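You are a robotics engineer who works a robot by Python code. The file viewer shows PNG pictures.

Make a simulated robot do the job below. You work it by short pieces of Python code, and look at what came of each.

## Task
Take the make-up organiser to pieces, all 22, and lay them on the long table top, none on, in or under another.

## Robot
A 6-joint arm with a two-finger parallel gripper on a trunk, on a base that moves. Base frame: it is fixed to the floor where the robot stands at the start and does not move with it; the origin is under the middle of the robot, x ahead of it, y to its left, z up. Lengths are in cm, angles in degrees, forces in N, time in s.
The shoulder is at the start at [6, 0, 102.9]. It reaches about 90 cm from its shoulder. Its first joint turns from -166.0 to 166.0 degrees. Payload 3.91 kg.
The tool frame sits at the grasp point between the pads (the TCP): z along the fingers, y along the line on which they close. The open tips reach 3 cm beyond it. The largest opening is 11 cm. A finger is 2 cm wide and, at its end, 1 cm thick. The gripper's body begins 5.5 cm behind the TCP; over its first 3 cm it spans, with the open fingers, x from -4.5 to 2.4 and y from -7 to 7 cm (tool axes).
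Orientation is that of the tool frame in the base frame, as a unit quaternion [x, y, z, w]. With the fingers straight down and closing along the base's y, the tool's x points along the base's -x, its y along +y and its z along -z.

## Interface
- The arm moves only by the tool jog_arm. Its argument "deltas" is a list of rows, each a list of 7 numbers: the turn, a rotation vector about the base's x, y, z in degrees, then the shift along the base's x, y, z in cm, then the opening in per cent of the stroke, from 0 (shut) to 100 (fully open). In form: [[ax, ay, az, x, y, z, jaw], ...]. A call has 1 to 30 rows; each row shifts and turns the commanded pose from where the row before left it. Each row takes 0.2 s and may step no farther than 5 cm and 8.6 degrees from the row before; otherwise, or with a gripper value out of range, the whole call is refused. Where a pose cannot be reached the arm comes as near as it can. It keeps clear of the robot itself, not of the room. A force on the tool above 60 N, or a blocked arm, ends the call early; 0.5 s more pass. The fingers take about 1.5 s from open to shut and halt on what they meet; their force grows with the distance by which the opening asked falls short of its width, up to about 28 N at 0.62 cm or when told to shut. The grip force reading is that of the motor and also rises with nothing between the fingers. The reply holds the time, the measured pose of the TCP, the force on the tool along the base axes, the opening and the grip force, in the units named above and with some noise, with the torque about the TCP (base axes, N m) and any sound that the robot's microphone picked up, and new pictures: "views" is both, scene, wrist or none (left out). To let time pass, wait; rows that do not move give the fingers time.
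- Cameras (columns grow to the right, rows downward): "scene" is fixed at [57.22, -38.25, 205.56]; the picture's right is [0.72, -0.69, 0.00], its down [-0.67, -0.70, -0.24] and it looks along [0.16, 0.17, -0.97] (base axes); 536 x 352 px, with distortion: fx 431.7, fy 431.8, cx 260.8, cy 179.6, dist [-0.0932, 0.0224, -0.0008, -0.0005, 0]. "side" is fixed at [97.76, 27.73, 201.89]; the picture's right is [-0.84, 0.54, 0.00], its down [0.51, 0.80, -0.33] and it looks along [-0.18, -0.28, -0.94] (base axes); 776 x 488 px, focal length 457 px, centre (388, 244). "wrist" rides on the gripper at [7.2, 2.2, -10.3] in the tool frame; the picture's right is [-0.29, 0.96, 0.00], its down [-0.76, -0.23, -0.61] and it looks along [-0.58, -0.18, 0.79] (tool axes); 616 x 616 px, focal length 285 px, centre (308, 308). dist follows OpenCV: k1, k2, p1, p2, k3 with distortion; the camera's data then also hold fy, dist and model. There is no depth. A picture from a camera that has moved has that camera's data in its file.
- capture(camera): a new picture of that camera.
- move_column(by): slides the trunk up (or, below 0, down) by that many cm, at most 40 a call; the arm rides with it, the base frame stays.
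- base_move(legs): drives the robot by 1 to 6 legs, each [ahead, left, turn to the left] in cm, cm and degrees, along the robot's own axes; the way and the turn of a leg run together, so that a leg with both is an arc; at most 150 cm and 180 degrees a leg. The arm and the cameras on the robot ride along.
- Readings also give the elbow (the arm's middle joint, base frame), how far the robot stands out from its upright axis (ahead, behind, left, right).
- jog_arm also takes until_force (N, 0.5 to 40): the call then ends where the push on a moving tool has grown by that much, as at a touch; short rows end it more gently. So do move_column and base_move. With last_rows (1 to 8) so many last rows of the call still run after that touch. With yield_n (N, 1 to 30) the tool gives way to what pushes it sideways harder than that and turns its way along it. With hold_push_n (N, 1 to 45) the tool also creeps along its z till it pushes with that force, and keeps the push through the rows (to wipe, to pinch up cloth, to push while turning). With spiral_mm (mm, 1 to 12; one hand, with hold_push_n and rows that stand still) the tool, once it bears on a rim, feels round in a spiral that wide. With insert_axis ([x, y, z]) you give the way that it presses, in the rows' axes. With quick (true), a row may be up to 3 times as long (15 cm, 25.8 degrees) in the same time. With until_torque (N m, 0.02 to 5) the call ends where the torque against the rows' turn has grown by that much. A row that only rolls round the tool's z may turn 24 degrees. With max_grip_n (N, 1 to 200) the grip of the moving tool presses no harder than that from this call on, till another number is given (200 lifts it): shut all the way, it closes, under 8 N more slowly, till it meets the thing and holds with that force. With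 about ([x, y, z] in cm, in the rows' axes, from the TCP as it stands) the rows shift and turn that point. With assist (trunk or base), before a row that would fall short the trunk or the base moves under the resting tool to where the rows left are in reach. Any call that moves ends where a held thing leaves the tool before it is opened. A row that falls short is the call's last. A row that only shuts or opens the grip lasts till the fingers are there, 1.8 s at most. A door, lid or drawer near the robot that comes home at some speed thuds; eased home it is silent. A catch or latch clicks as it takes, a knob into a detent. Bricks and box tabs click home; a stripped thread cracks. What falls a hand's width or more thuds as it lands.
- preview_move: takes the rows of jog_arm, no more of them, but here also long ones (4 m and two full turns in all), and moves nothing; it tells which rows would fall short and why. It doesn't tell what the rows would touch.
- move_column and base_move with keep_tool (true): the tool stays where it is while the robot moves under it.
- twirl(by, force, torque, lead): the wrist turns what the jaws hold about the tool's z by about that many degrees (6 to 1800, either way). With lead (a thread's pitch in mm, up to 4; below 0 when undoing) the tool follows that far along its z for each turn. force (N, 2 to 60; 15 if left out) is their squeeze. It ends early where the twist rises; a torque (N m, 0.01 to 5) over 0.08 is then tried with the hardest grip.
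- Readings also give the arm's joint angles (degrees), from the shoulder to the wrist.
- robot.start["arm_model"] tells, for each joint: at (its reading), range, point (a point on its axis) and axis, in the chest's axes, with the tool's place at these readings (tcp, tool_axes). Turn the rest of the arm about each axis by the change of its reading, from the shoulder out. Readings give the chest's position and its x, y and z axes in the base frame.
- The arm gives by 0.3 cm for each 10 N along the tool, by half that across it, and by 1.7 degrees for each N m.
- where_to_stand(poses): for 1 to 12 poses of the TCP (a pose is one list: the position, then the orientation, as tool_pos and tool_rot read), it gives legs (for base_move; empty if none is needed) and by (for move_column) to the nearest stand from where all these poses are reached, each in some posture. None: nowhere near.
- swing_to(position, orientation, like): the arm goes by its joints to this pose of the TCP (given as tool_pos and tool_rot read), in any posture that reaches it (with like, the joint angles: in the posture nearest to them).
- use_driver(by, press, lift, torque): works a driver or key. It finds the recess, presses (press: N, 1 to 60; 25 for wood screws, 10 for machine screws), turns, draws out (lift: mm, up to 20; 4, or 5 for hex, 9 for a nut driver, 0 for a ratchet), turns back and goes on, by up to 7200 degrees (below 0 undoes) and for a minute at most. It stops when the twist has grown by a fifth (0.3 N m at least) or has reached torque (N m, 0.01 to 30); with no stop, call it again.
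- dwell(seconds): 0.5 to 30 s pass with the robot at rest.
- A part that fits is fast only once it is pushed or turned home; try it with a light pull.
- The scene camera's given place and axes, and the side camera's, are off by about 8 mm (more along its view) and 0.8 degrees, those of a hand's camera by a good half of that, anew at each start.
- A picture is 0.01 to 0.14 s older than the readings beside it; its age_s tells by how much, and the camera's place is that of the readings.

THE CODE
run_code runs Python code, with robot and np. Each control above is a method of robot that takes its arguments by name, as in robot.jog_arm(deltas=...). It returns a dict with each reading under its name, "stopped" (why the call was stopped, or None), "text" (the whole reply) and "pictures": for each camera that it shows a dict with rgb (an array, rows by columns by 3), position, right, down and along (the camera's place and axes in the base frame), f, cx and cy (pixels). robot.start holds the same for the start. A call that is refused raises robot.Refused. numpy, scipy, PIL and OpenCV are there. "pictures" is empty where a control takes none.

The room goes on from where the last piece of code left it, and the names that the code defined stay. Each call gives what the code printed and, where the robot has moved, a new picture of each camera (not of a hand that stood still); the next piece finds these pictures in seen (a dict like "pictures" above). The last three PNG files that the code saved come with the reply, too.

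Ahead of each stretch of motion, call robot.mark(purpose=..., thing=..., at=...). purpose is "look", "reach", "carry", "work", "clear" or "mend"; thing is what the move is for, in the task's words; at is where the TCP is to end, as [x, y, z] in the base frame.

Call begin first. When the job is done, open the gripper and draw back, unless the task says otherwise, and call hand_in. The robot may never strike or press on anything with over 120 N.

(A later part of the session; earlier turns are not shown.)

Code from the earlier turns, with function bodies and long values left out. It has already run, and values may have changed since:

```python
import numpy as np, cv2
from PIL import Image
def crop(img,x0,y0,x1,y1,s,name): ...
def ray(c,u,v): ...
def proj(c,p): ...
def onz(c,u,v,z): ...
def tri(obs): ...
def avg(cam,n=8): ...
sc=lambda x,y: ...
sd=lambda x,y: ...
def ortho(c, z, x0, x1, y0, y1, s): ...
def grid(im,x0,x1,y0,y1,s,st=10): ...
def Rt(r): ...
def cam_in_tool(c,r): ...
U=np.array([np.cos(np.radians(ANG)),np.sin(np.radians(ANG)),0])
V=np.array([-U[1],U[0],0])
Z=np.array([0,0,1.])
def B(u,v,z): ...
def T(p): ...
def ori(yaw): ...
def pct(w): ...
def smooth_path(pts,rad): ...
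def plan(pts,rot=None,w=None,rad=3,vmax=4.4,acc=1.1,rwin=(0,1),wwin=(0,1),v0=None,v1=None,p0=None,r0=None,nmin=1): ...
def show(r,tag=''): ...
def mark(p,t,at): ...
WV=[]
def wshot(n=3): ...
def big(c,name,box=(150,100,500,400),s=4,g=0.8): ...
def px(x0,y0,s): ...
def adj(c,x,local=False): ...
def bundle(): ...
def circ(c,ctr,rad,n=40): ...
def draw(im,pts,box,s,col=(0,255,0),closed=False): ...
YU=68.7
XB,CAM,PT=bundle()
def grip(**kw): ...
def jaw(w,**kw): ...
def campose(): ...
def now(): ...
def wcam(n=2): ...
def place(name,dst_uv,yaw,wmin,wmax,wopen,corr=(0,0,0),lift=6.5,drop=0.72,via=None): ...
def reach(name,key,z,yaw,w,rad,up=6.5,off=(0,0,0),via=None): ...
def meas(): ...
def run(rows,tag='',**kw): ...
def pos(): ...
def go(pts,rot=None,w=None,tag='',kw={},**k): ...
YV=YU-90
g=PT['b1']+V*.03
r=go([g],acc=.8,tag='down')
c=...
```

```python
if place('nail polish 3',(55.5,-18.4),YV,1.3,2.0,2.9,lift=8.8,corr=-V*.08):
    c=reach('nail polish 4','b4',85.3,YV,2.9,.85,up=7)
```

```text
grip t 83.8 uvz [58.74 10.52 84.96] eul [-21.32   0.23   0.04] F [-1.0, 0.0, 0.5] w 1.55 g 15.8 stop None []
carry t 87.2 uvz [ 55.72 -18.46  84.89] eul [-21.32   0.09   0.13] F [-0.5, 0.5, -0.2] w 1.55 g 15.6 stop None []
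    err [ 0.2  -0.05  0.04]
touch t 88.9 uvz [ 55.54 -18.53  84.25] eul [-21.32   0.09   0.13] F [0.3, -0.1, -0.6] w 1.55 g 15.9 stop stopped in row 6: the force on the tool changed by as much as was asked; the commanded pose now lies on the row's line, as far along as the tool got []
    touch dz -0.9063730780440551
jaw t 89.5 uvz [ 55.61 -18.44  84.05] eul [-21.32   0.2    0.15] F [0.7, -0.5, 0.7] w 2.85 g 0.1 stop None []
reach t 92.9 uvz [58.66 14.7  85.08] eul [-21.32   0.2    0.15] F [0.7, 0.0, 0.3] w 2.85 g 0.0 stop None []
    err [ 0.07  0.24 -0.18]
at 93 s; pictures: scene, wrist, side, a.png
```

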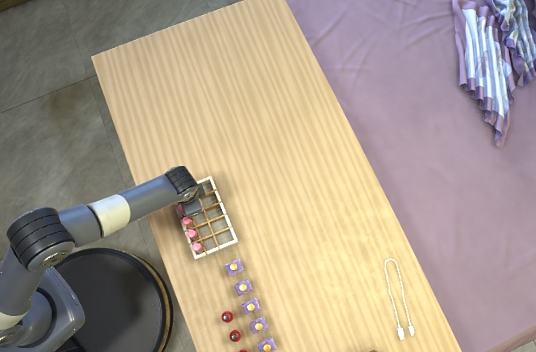

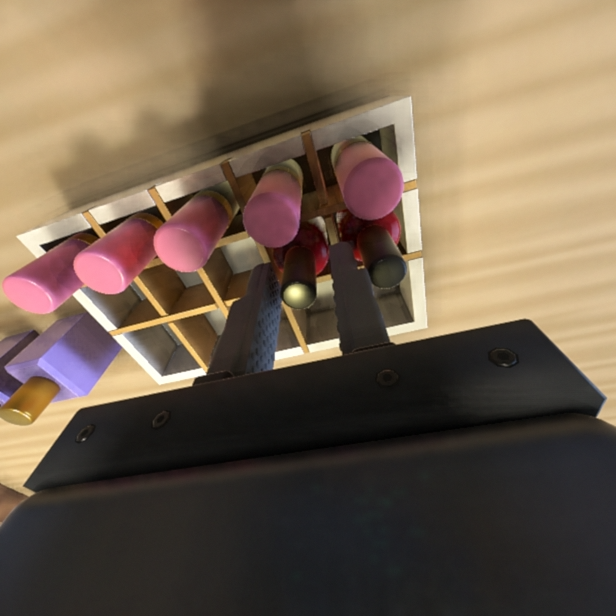

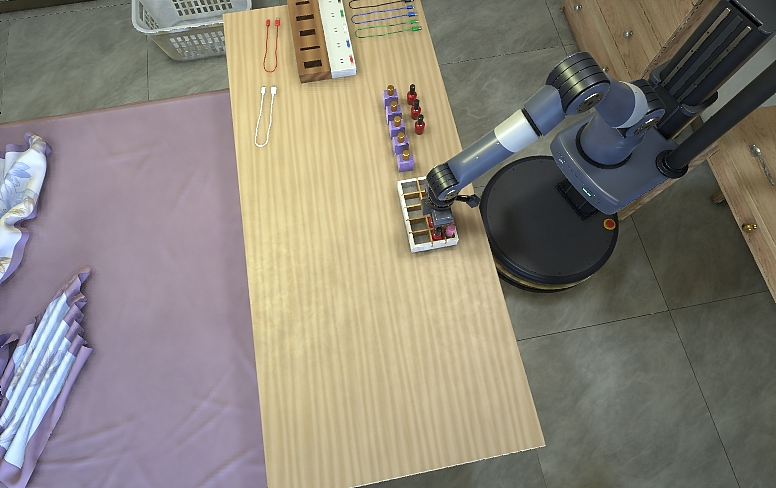

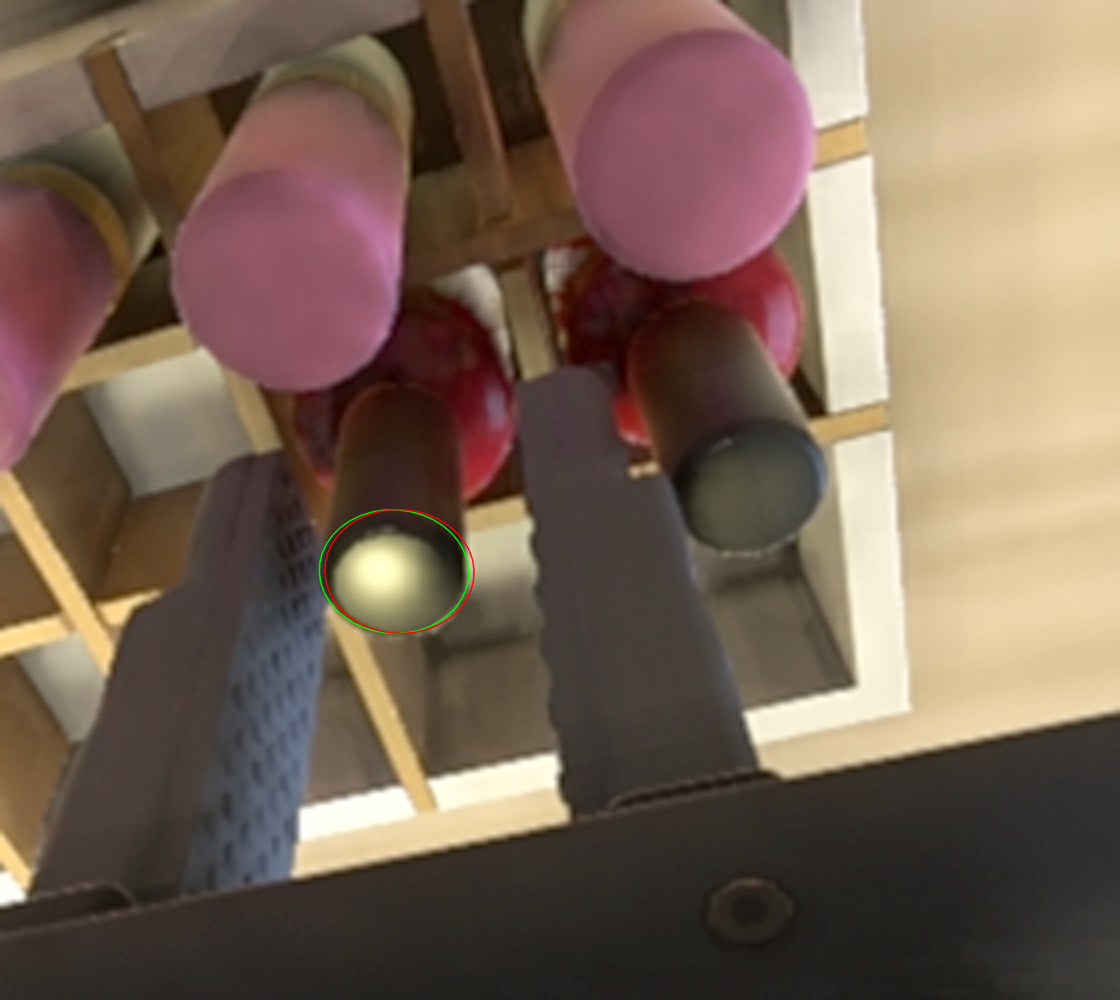

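```python
if place('nail polish 4',(55.5,-12.6),YV,1.3,2.0,2.9,lift=8.8,corr=-V*.17):
    c=reach('nail polish 5','b5',85.4,YV,2.9,.85,up=7,off=-V*.1)
```

```text
grip t 94.0 uvz [58.68 14.42 85.11] eul [-21.09   0.02  -0.11] F [-0.7, -0.8, -0.8] w 1.58 g 16.2 stop None []
carry t 97.4 uvz [ 55.47 -12.72  84.98] eul [-21.09   0.02  -0.11] F [0.8, 0.0, -0.7] w 1.58 g 15.9 stop None []
    err [ 0.01 -0.11 -0.02]
touch t 99.1 uvz [ 55.56 -12.6   84.34] eul [-21.09   0.02  -0.11] F [0.2, -0.7, -0.3] w 1.58 g 16.7 stop stopped in row 6: the force on the tool changed by as much as was asked; the commanded pose now lies on the row's line, as far along as the tool got []
    touch dz -0.9178467834752979
jaw t 99.6 uvz [ 55.6  -12.79  84.3 ] eul [-21.09   0.02  -0.11] F [1.0, -0.5, 0.2] w 2.9 g 0.1 stop None []
reach t 103.0 uvz [58.68 18.49 85.16] eul [-21.68  -0.2   -0.16] F [-0.6, -0.5, -0.3] w 2.9 g 0.1 stop None []
    err [ 0.01  0.14 -0.21]
at 103 s; pictures: scene, wrist, side, a.png
```

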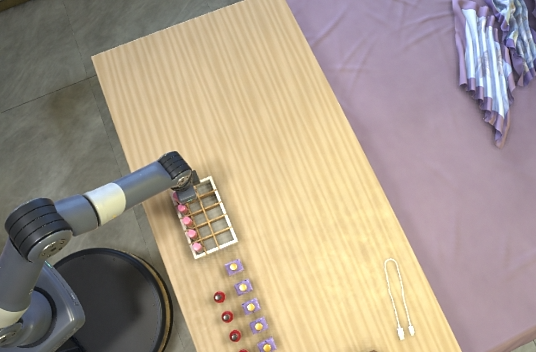

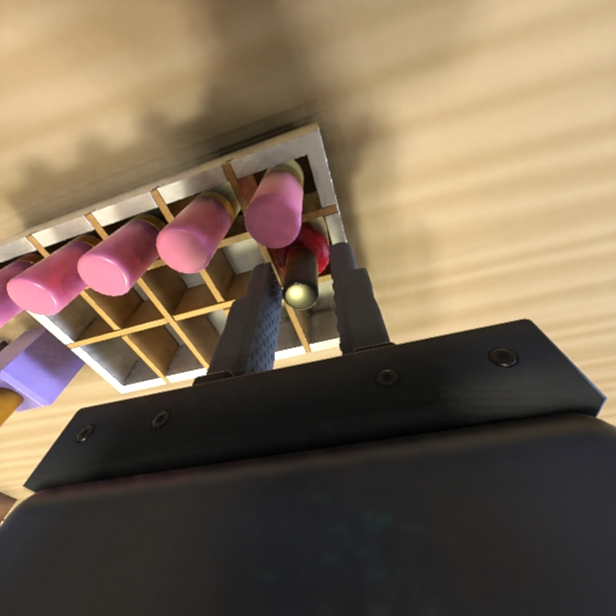

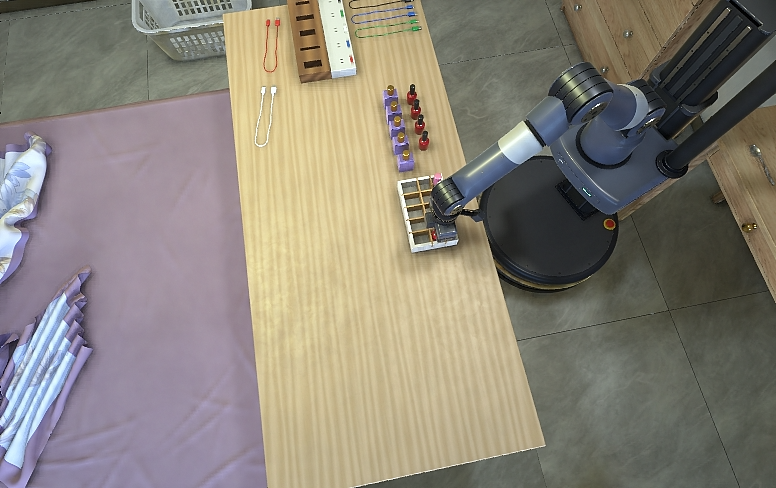

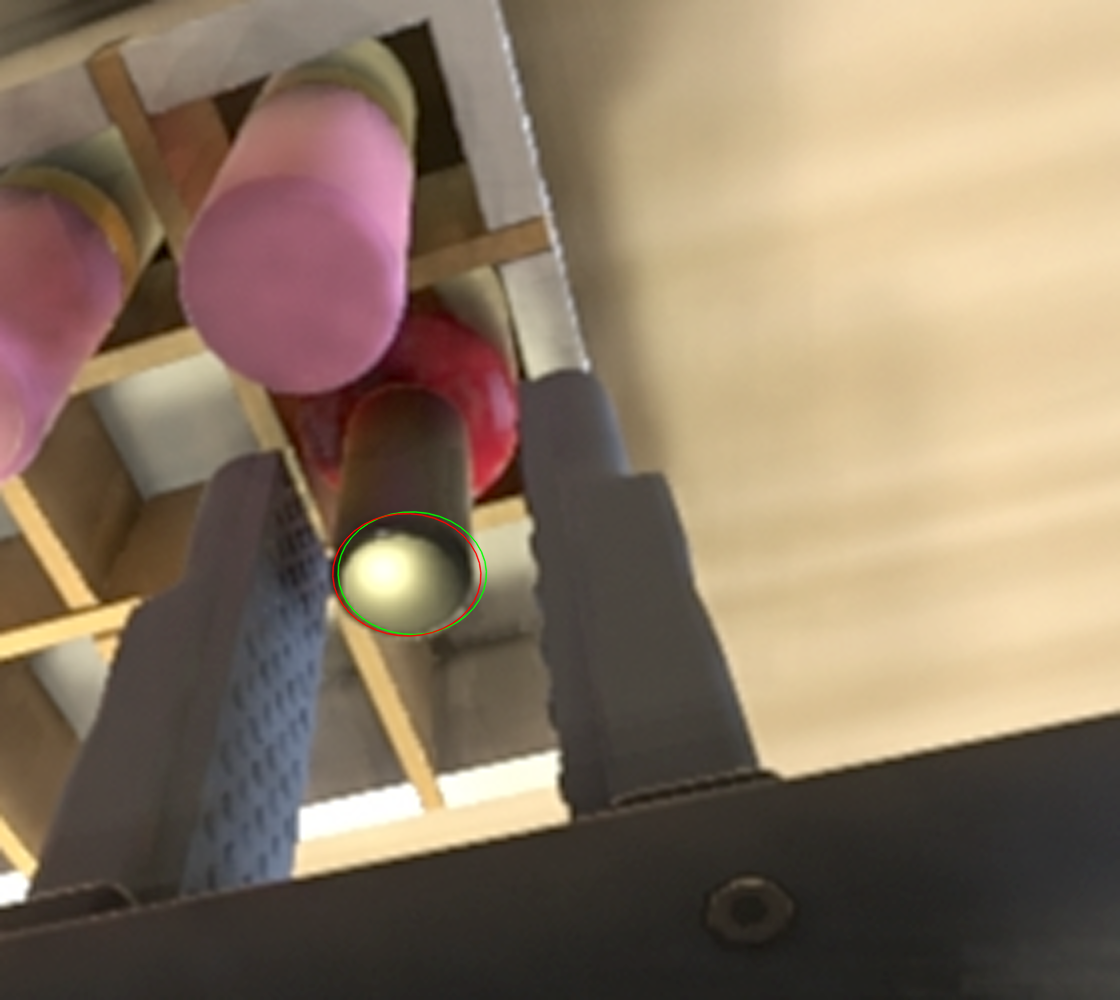

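```python
ZT=76.5
print('edge',[T(onz(CAM['D'],*p,ZT)) for p in [(437,62),(457,130),(520,352),(545,446)]],[T(onz(CAM['S'],*p,ZT)) for p in [(91.5,56),(197,351)]], T(onz(CAM['W2'],563,20,ZT)),T(onz(CAM['W2'],515,300,ZT)))
if place('nail polish 5',(55.5,-6.8),YV,1.3,2.0,2.9,lift=9,corr=-V*.08):
    g=PT['p1'].copy(); g[2]=84.9
    mark('reach','lipstick 1',g); p=pos()
    r=go([p+Z*7,g+Z*7,g],ori(YU),3.9,rad=[(3,3),(3,2.5)],rwin=(.18,.72),wwin=(.25,.6),tag='reach',v1=.8)
    c=wcam(); box=(200,150,480,400); im=big(c,'a.png',box,4); draw(im,circ(c,PT['p1'],1.13),box,4)
    t=pos(); t[2]=84.3; draw(im,circ(c,t,1.13),box,4,(255,0,0)); Image.fromarray(im).save('a.png')
```

```text
edge [array([ 43.4 , -43.15,  76.5 ]), array([ 43.44, -15.97,  76.5 ]), array([44.15, 54.41, 76.5 ]), array([44.81, 77.87, 76.5 ])] [array([44.73, 77.46, 76.5 ]), array([ 43.41, -24.13,  76.5 ])] [43.85 -4.24 76.5 ] [43.9  18.39 76.5 ]
grip t 104.0 uvz [58.58 18.61 85.29] eul [-21.68   0.11   0.02] F [-0.4, -0.2, 0.9] w 1.58 g 16.4 stop None []
carry t 107.4 uvz [55.29 -6.96 85.07] eul [-21.2   -0.02   0.11] F [0.1, -0.1, -0.3] w 1.58 g 17.0 stop None []
    err [-0.2  -0.11 -0.03]
touch t 108.8 uvz [55.29 -6.93 84.47] eul [-21.2   -0.02   0.11] F [0.3, -0.4, -0.4] w 1.58 g 15.9 stop stopped in row 5: the force on the tool changed by as much as was asked; the commanded pose now lies on the row's line, as far along as the tool got []
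    touch dz -0.763973489326915
jaw t 109.4 uvz [55.4  -6.81 84.46] eul [-21.2   -0.02   0.11] F [0.4, 0.3, -0.1] w 2.88 g 0.1 stop None []
reach t 114.6 uvz [55.13  2.53 84.95] eul [68.56  0.32  0.06] F [-0.1, 0.2, -0.2] w 3.86 g 0.0 stop None []
    err [0.05 0.04 0.06]
at 115 s; pictures: scene, wrist, side, a.png
```

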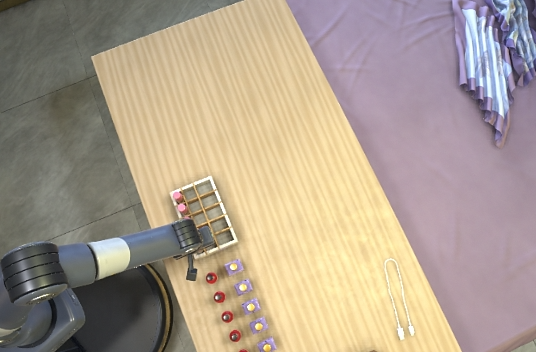

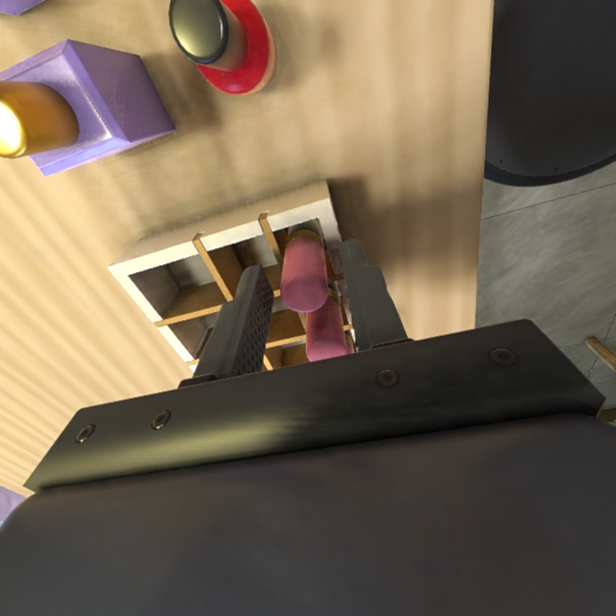

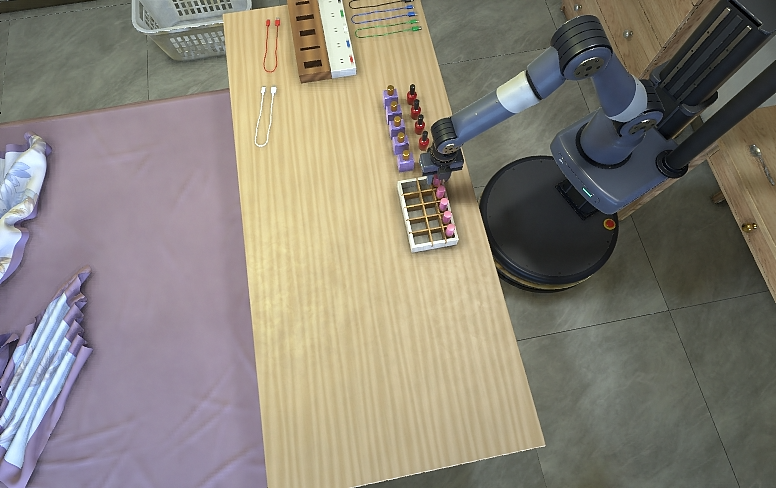

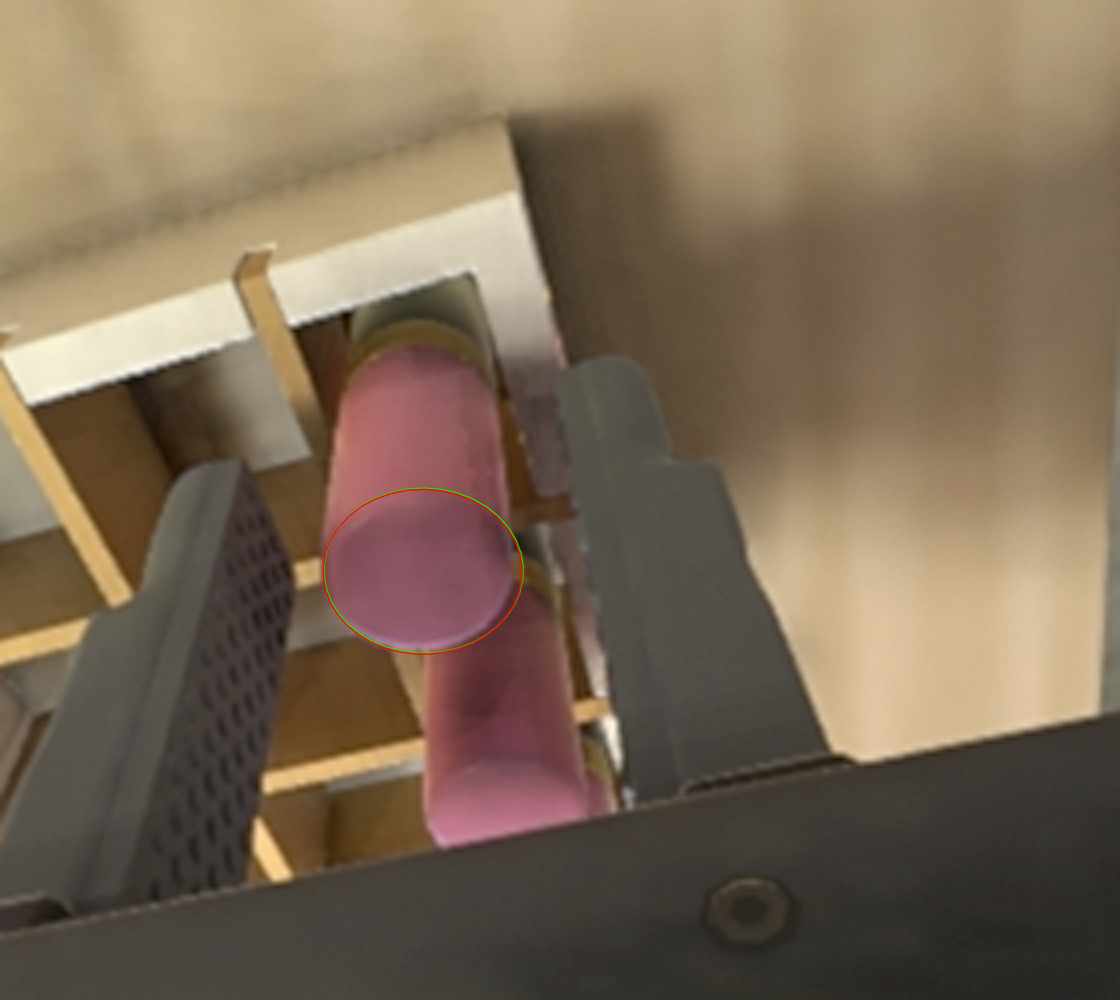

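```python
if place('lipstick 1',(50,-30),YU,1.8,2.5,3.7,lift=8.5):
    c=reach('lipstick 2','p2',85.0,YU,3.7,1.13,up=7)
```

```text
grip t 116.0 uvz [55.09  2.51 84.97] eul [68.56 -0.06 -0.09] F [1.5, -0.8, 2.5] w 2.09 g 16.4 stop None []
carry t 120.0 uvz [ 49.98 -30.1   84.59] eul [68.56  0.13  0.19] F [0.2, -0.1, -1.2] w 2.09 g 16.7 stop None []
    err [-0.08 -0.03 -0.06]
touch t 121.3 uvz [ 49.99 -29.97  84.18] eul [68.56 -0.03  0.16] F [-0.3, -0.1, 0.2] w 2.09 g 16.4 stop stopped in row 4: the force on the tool changed by as much as was asked; the commanded pose now lies on the row's line, as far along as the tool got []
    touch dz -0.6789472787804129
jaw t 122.0 uvz [ 50.11 -30.16  84.16] eul [68.56  0.13  0.19] F [0.7, 0.6, -0.5] w 3.67 g 0.1 stop None []
reach t 126.2 uvz [55.35  6.52 85.23] eul [68.56  0.16  0.03] F [-0.2, -0.1, 0.0] w 3.67 g 0.0 stop None []
    err [ 0.18 -0.03  0.21]
at 126 s; pictures: scene, wrist, side, a.png
```

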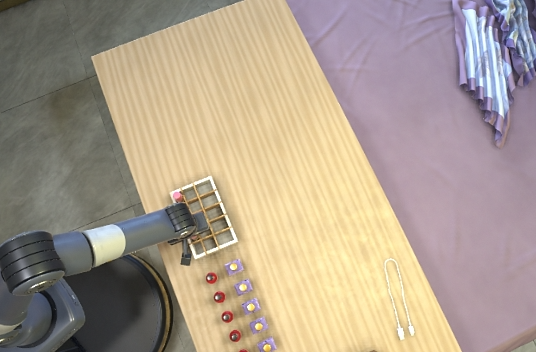

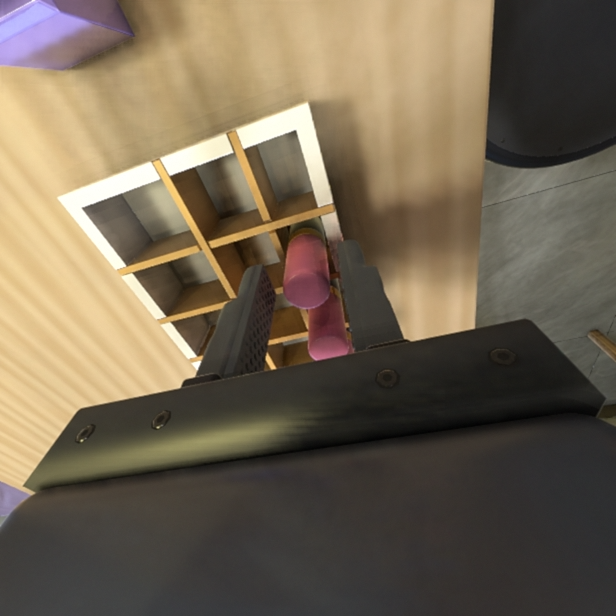

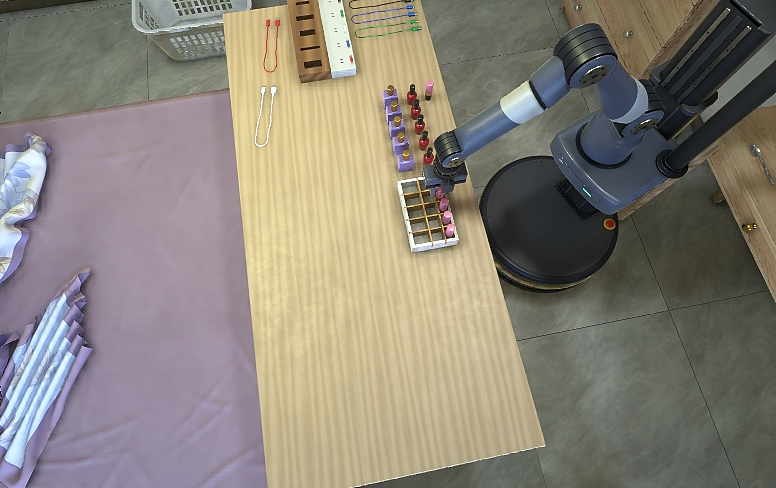

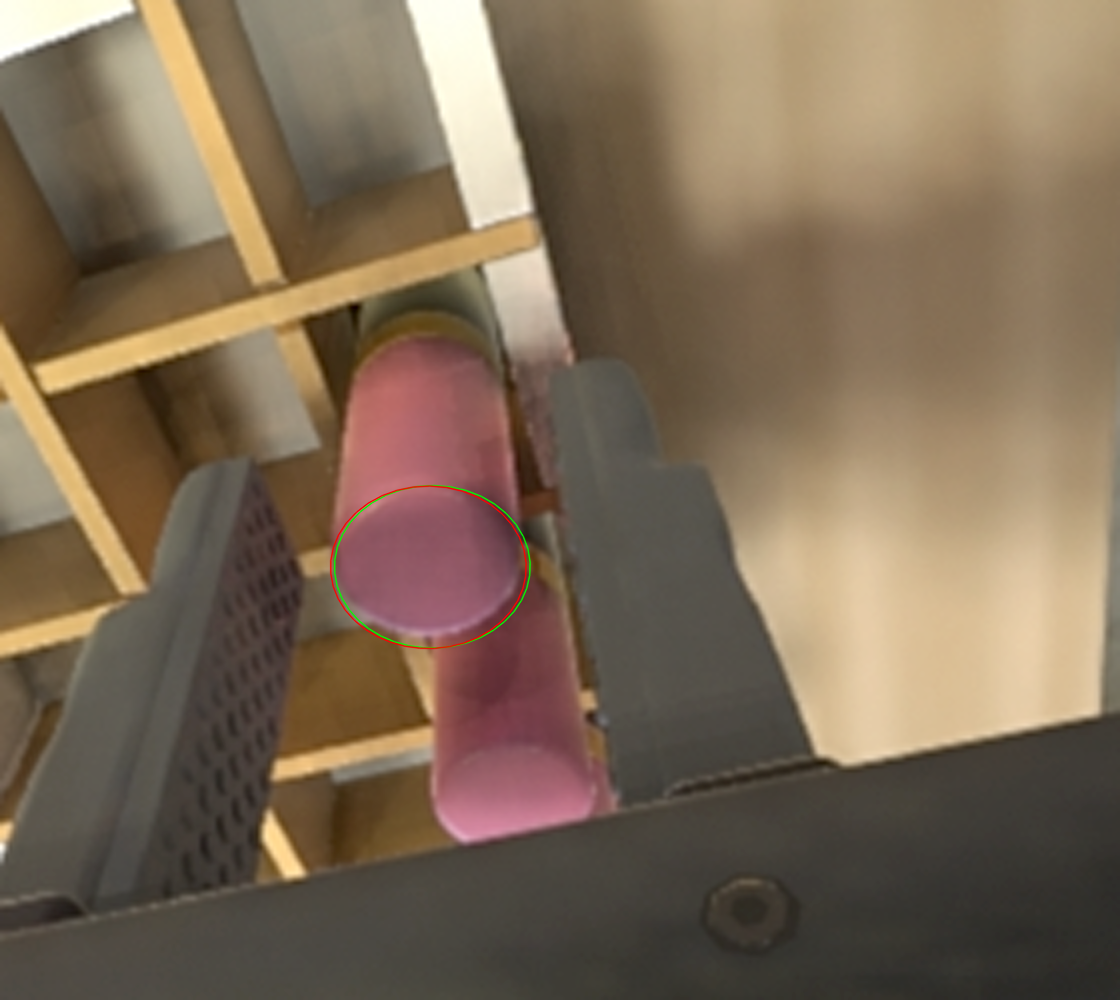

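```python
if place('lipstick 2',(50,-24.2),YU,1.8,2.5,3.7,lift=8.5,corr=-U*.12):
    c=reach('lipstick 3','p3',85.0,YU,3.7,1.13,up=7,off=-U*.05)
```

```text
grip t 127.3 uvz [55.1   6.37 85.15] eul [68.65  0.12 -0.22] F [0.5, -0.2, 0.0] w 2.05 g 16.4 stop None []
carry t 131.0 uvz [ 49.76 -24.33  84.79] eul [68.65 -0.09  0.06] F [0.5, 0.3, -0.7] w 2.05 g 16.3 stop None []
    err [-0.23 -0.12  0.04]
touch t 132.3 uvz [ 49.73 -24.13  84.4 ] eul [68.65 -0.03  0.16] F [-0.2, 0.0, -0.3] w 2.05 g 16.5 stop stopped in row 4: the force on the tool changed by as much as was asked; the commanded pose now lies on the row's line, as far along as the tool got []
    touch dz -0.6871738027696779
jaw t 133.3 uvz [ 49.77 -24.15  84.4 ] eul [68.65 -0.03  0.16] F [-0.3, 0.1, -0.4] w 3.67 g 0.2 stop None []
reach t 136.6 uvz [55.26 10.47 85.04] eul [68.65 -0.03  0.16] F [0.3, 0.5, 0.0] w 3.67 g 0.1 stop None []
    err [ 0.17 -0.06  0.04]
at 137 s; pictures: scene, wrist, side, a.png
```

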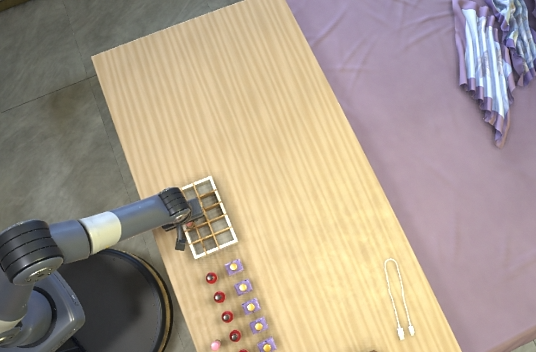

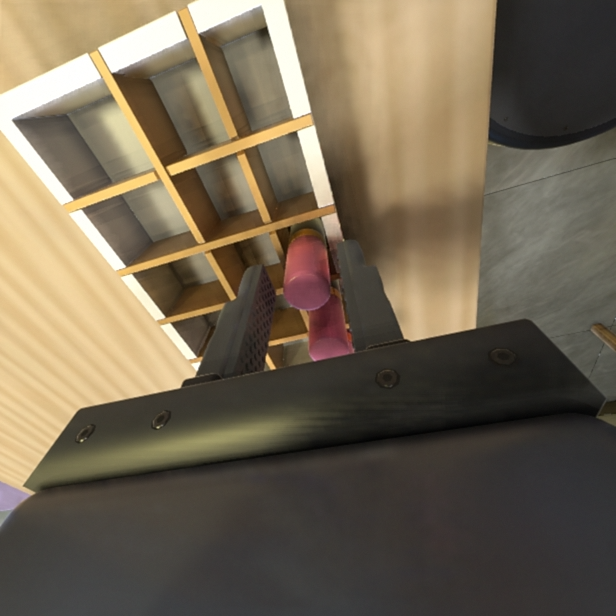

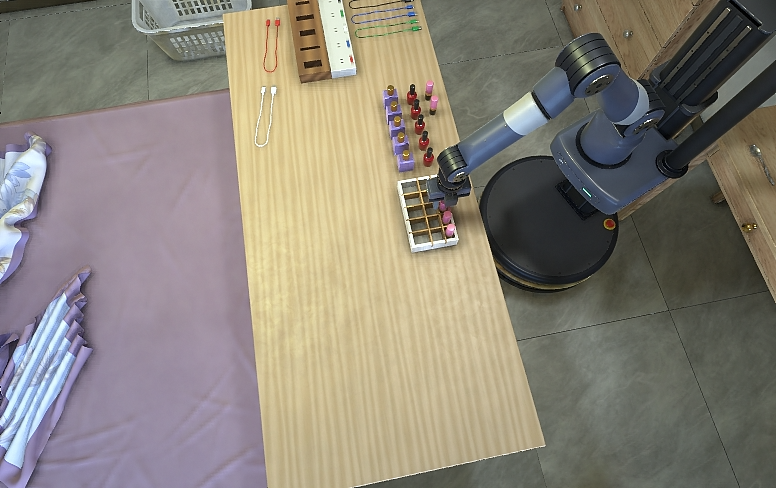

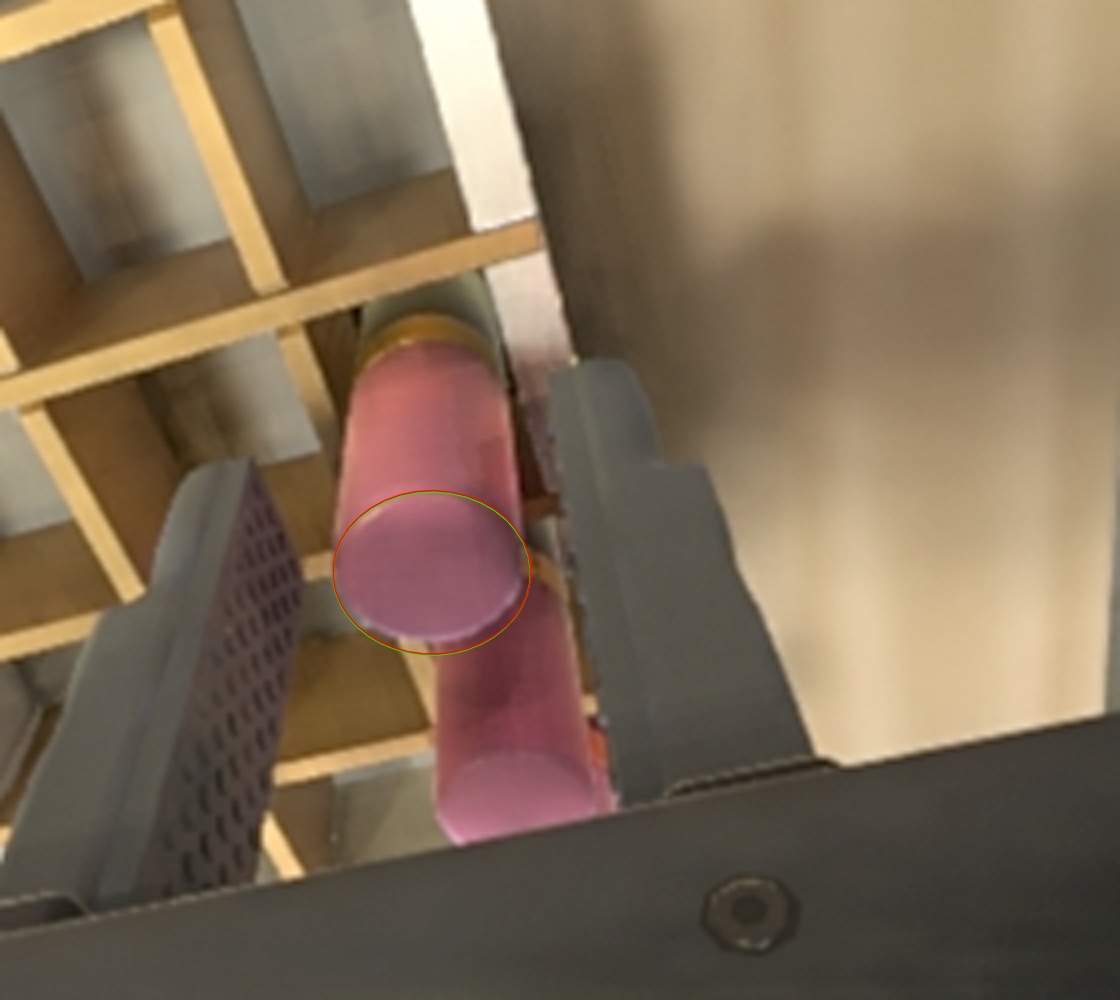

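```python
if place('lipstick 3',(50,-18.4),YU,1.8,2.5,3.7,lift=8.5,corr=-U*.12):
    c=reach('lipstick 4','p4',85.0,YU,3.7,1.13,up=7,off=-U*.12)
```

```text
grip t 137.8 uvz [55.22 10.55 85.07] eul [69.06 -0.04 -0.25] F [0.8, -0.4, 1.1] w 2.11 g 16.0 stop None []
carry t 142.0 uvz [ 49.95 -18.34  84.5 ] eul [68.65 -0.09  0.06] F [-1.2, 0.5, 0.5] w 2.09 g 16.0 stop None []
    err [-0.05  0.04 -0.23]
touch t 143.2 uvz [ 50.06 -18.32  84.4 ] eul [68.65 -0.09  0.06] F [0.5, -0.5, -0.3] w 2.09 g 16.8 stop stopped in row 4: the force on the tool changed by as much as was asked; the commanded pose now lies on the row's line, as far along as the tool got []
    touch dz -0.7083291853196556
jaw t 143.9 uvz [ 50.09 -18.32  84.38] eul [68.65 -0.03  0.16] F [0.5, 0.3, 0.2] w 3.68 g 0.1 stop None []
reach t 147.8 uvz [55.01 14.83 84.86] eul [68.65  0.06  0.09] F [0.2, 0.7, -0.9] w 3.68 g 0.1 stop None []
    err [-0.09  0.26 -0.12]
at 148 s; pictures: scene, wrist, side, a.png
```

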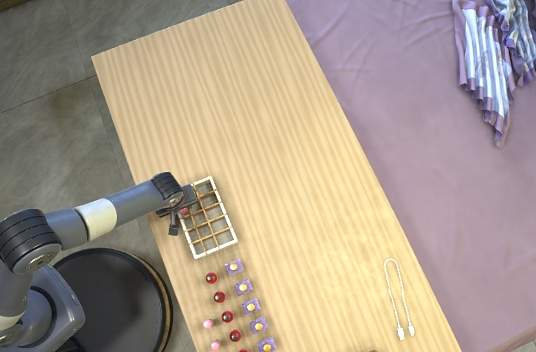

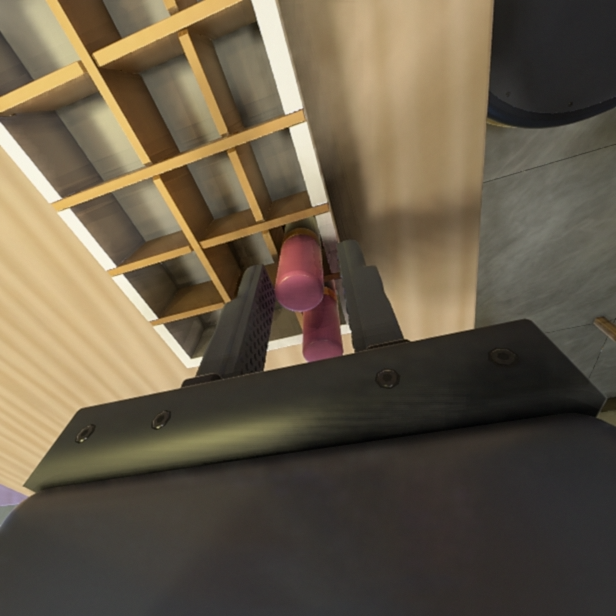

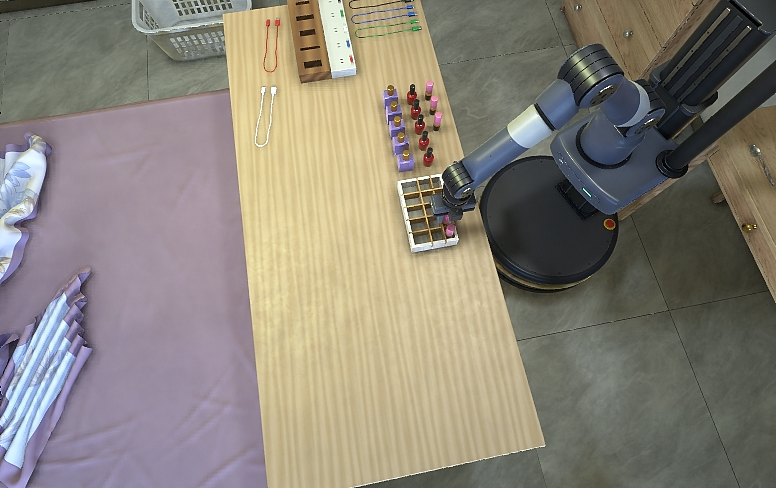

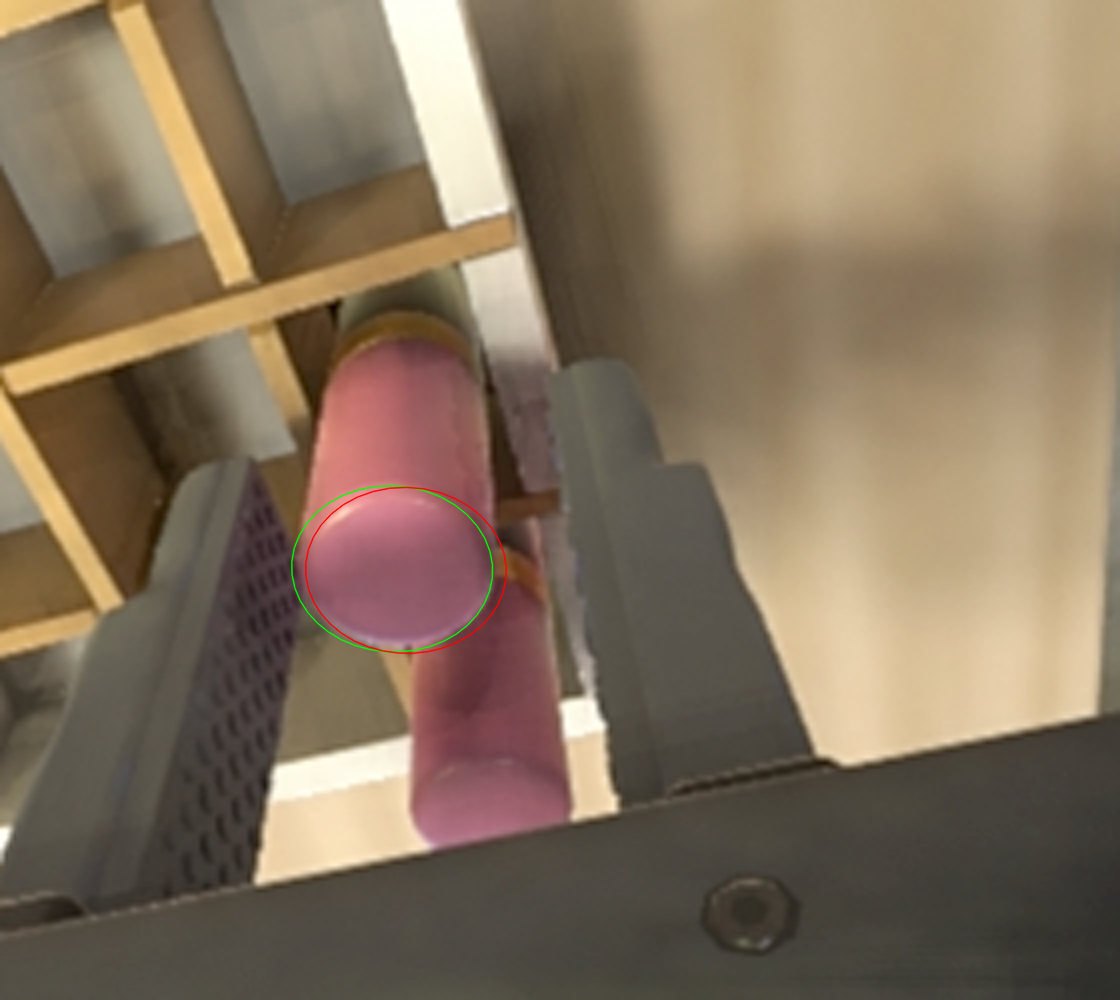

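```python
if place('lipstick 4',(50,-12.6),YU,1.8,2.5,3.7,lift=8.5,corr=U*.17):
    c=reach('lipstick 5','p5',85.0,YU,3.7,1.13,up=7,off=-V*.1)
```

```text
grip t 149.0 uvz [55.23 14.66 84.81] eul [69.22 -0.04 -0.25] F [0.1, 0.3, 0.1] w 2.05 g 16.4 stop None []
carry t 152.3 uvz [ 49.99 -12.74  84.66] eul [68.56  0.09 -0.06] F [-0.4, -0.7, -0.7] w 2.05 g 16.0 stop None []
    err [-0.08 -0.18  0.03]
touch t 153.8 uvz [ 49.85 -12.81  83.94] eul [68.56  0.06  0.09] F [0.7, 0.2, 0.2] w 2.05 g 16.3 stop stopped in row 5: the force on the tool changed by as much as was asked; the commanded pose now lies on the row's line, as far along as the tool got []
    touch dz -0.9779594007694925
jaw t 154.4 uvz [ 49.88 -12.81  83.92] eul [68.56  0.06  0.09] F [0.3, -0.1, -0.5] w 3.66 g 0.1 stop None []
reach t 157.9 uvz [55.32 18.45 85.02] eul [68.56  0.06  0.09] F [1.0, -0.4, -0.8] w 3.66 g 0.0 stop None []
    err [ 0.09 -0.    0.01]
at 158 s; pictures: scene, wrist, side, a.png
```

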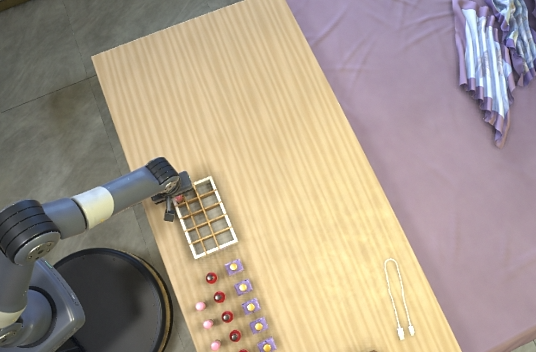

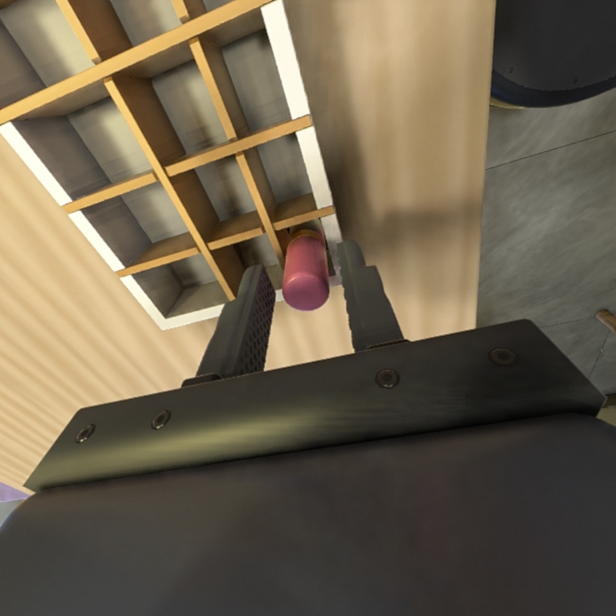

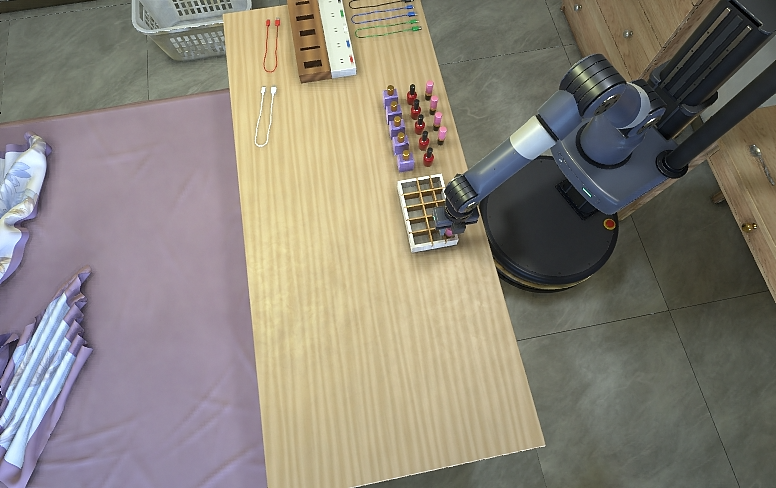

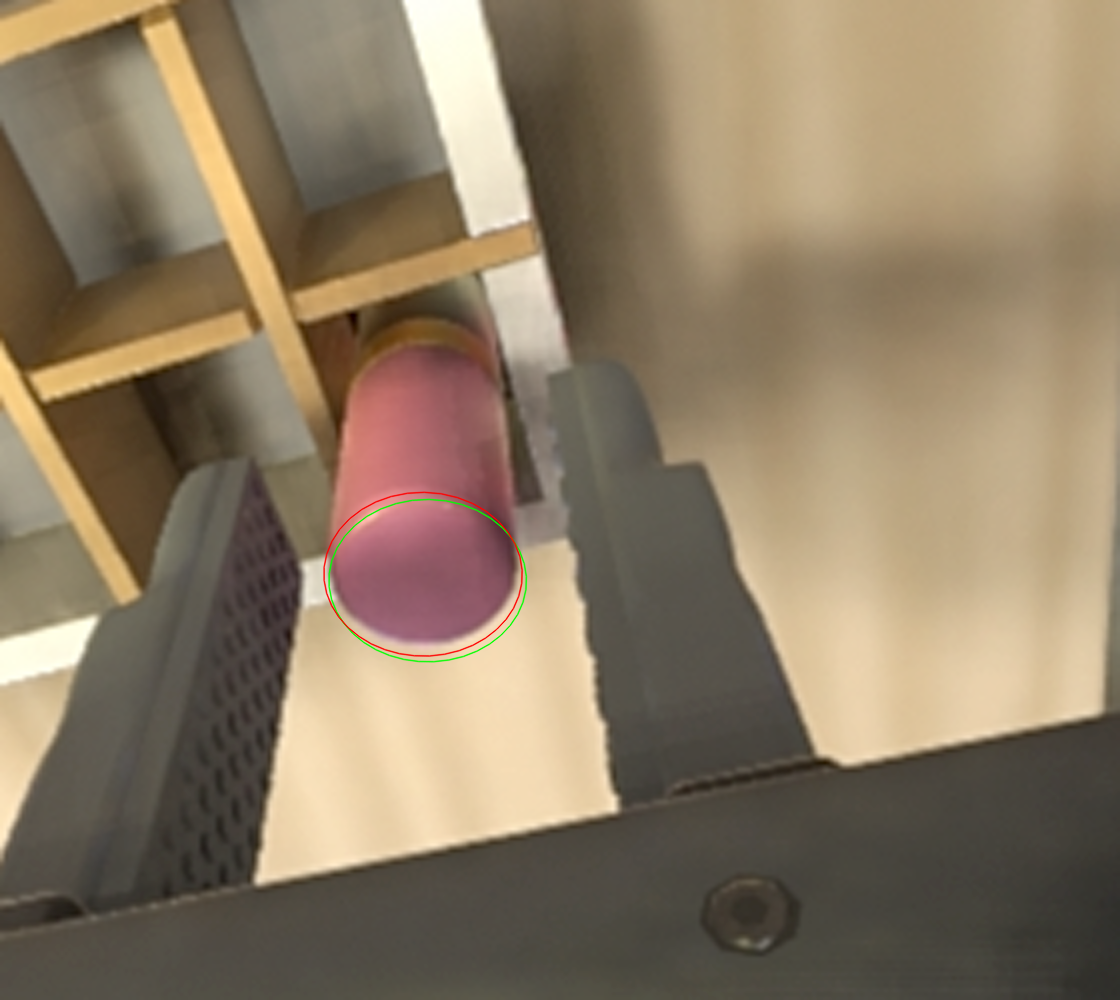

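```python
ok=place('lipstick 5',(50,-6.8),YU,1.8,2.5,3.7,lift=8.5,corr=-U*.08)
def orthoT(c,z,u0,u1,v0,v1,s):
    us=u1-(np.arange(int((u1-u0)*s))+.5)/s; vs=v1-(np.arange(int((v1-v0)*s))+.5)/s
    Uu,Vv=np.meshgrid(us,vs,indexing='ij')
    pts=Uu.ravel()[:,None]*U+Vv.ravel()[:,None]*V+Z*z
    uv=proj(c,pts).reshape(Uu.shape+(2,)).astype(np.float32)
    return cv2.remap(c['rgb'],uv[...,0],uv[...,1],cv2.INTER_CUBIC)
def gridT(im,u0,u1,v0,v1,s,st=2,full=False):
    im=im.copy();H,W=im.shape[:2]
    for x in range(int(np.ceil(u0/st))*st,int(u1)+1,st):
        r=int((u1-x)*s); cv2.line(im,(0,r),(W if full else 14,r),(0,0,255),1); cv2.putText(im,str(x),(16,r+4),0,0.45,(255,0,0),1)
    for y in range(int(np.ceil(v0/st))*st,int(v1)+1,st):
        r=int((v1-y)*s); cv2.line(im,(r,0),(r,H if full else 14),(0,0,255),1); cv2.putText(im,str(y),(r-6,28),0,0.45,(255,0,0),1)
    return im
ex=(51,68,-2,23,50)
for nm,i in (('a.png',-3),('b.png',-2),('c.png',-1)):
    Image.fromarray(gridT(orthoT(adj(WV[i],XB[:6]),80.55,*ex),*ex)).save(nm)
```

```text
grip t 159.0 uvz [55.25 18.4  85.05] eul [68.65 -0.19 -0.28] F [-0.6, 0.2, -0.7] w 2.08 g 16.1 stop None []
carry t 162.3 uvz [49.89 -6.65 84.76] eul [68.56 -0.13 -0.19] F [-0.1, -0.2, 0.2] w 2.08 g 16.5 stop None []
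    err [-0.09  0.16  0.  ]
touch t 163.7 uvz [49.93 -6.76 84.17] eul [68.56 -0.13 -0.19] F [0.3, -0.6, 2.4] w 2.08 g 16.3 stop stopped in row 4: the force on the tool changed by as much as was asked; the commanded pose now lies on the row's line, as far along as the tool got []
    touch dz -0.7474217479159506
jaw t 164.5 uvz [49.89 -6.79 84.15] eul [68.56  0.03 -0.16] F [-0.3, -0.1, 0.5] w 3.64 g 0.0 stop None []
at 165 s; pictures: scene, wrist, side, a.png, b.png, c.png
```

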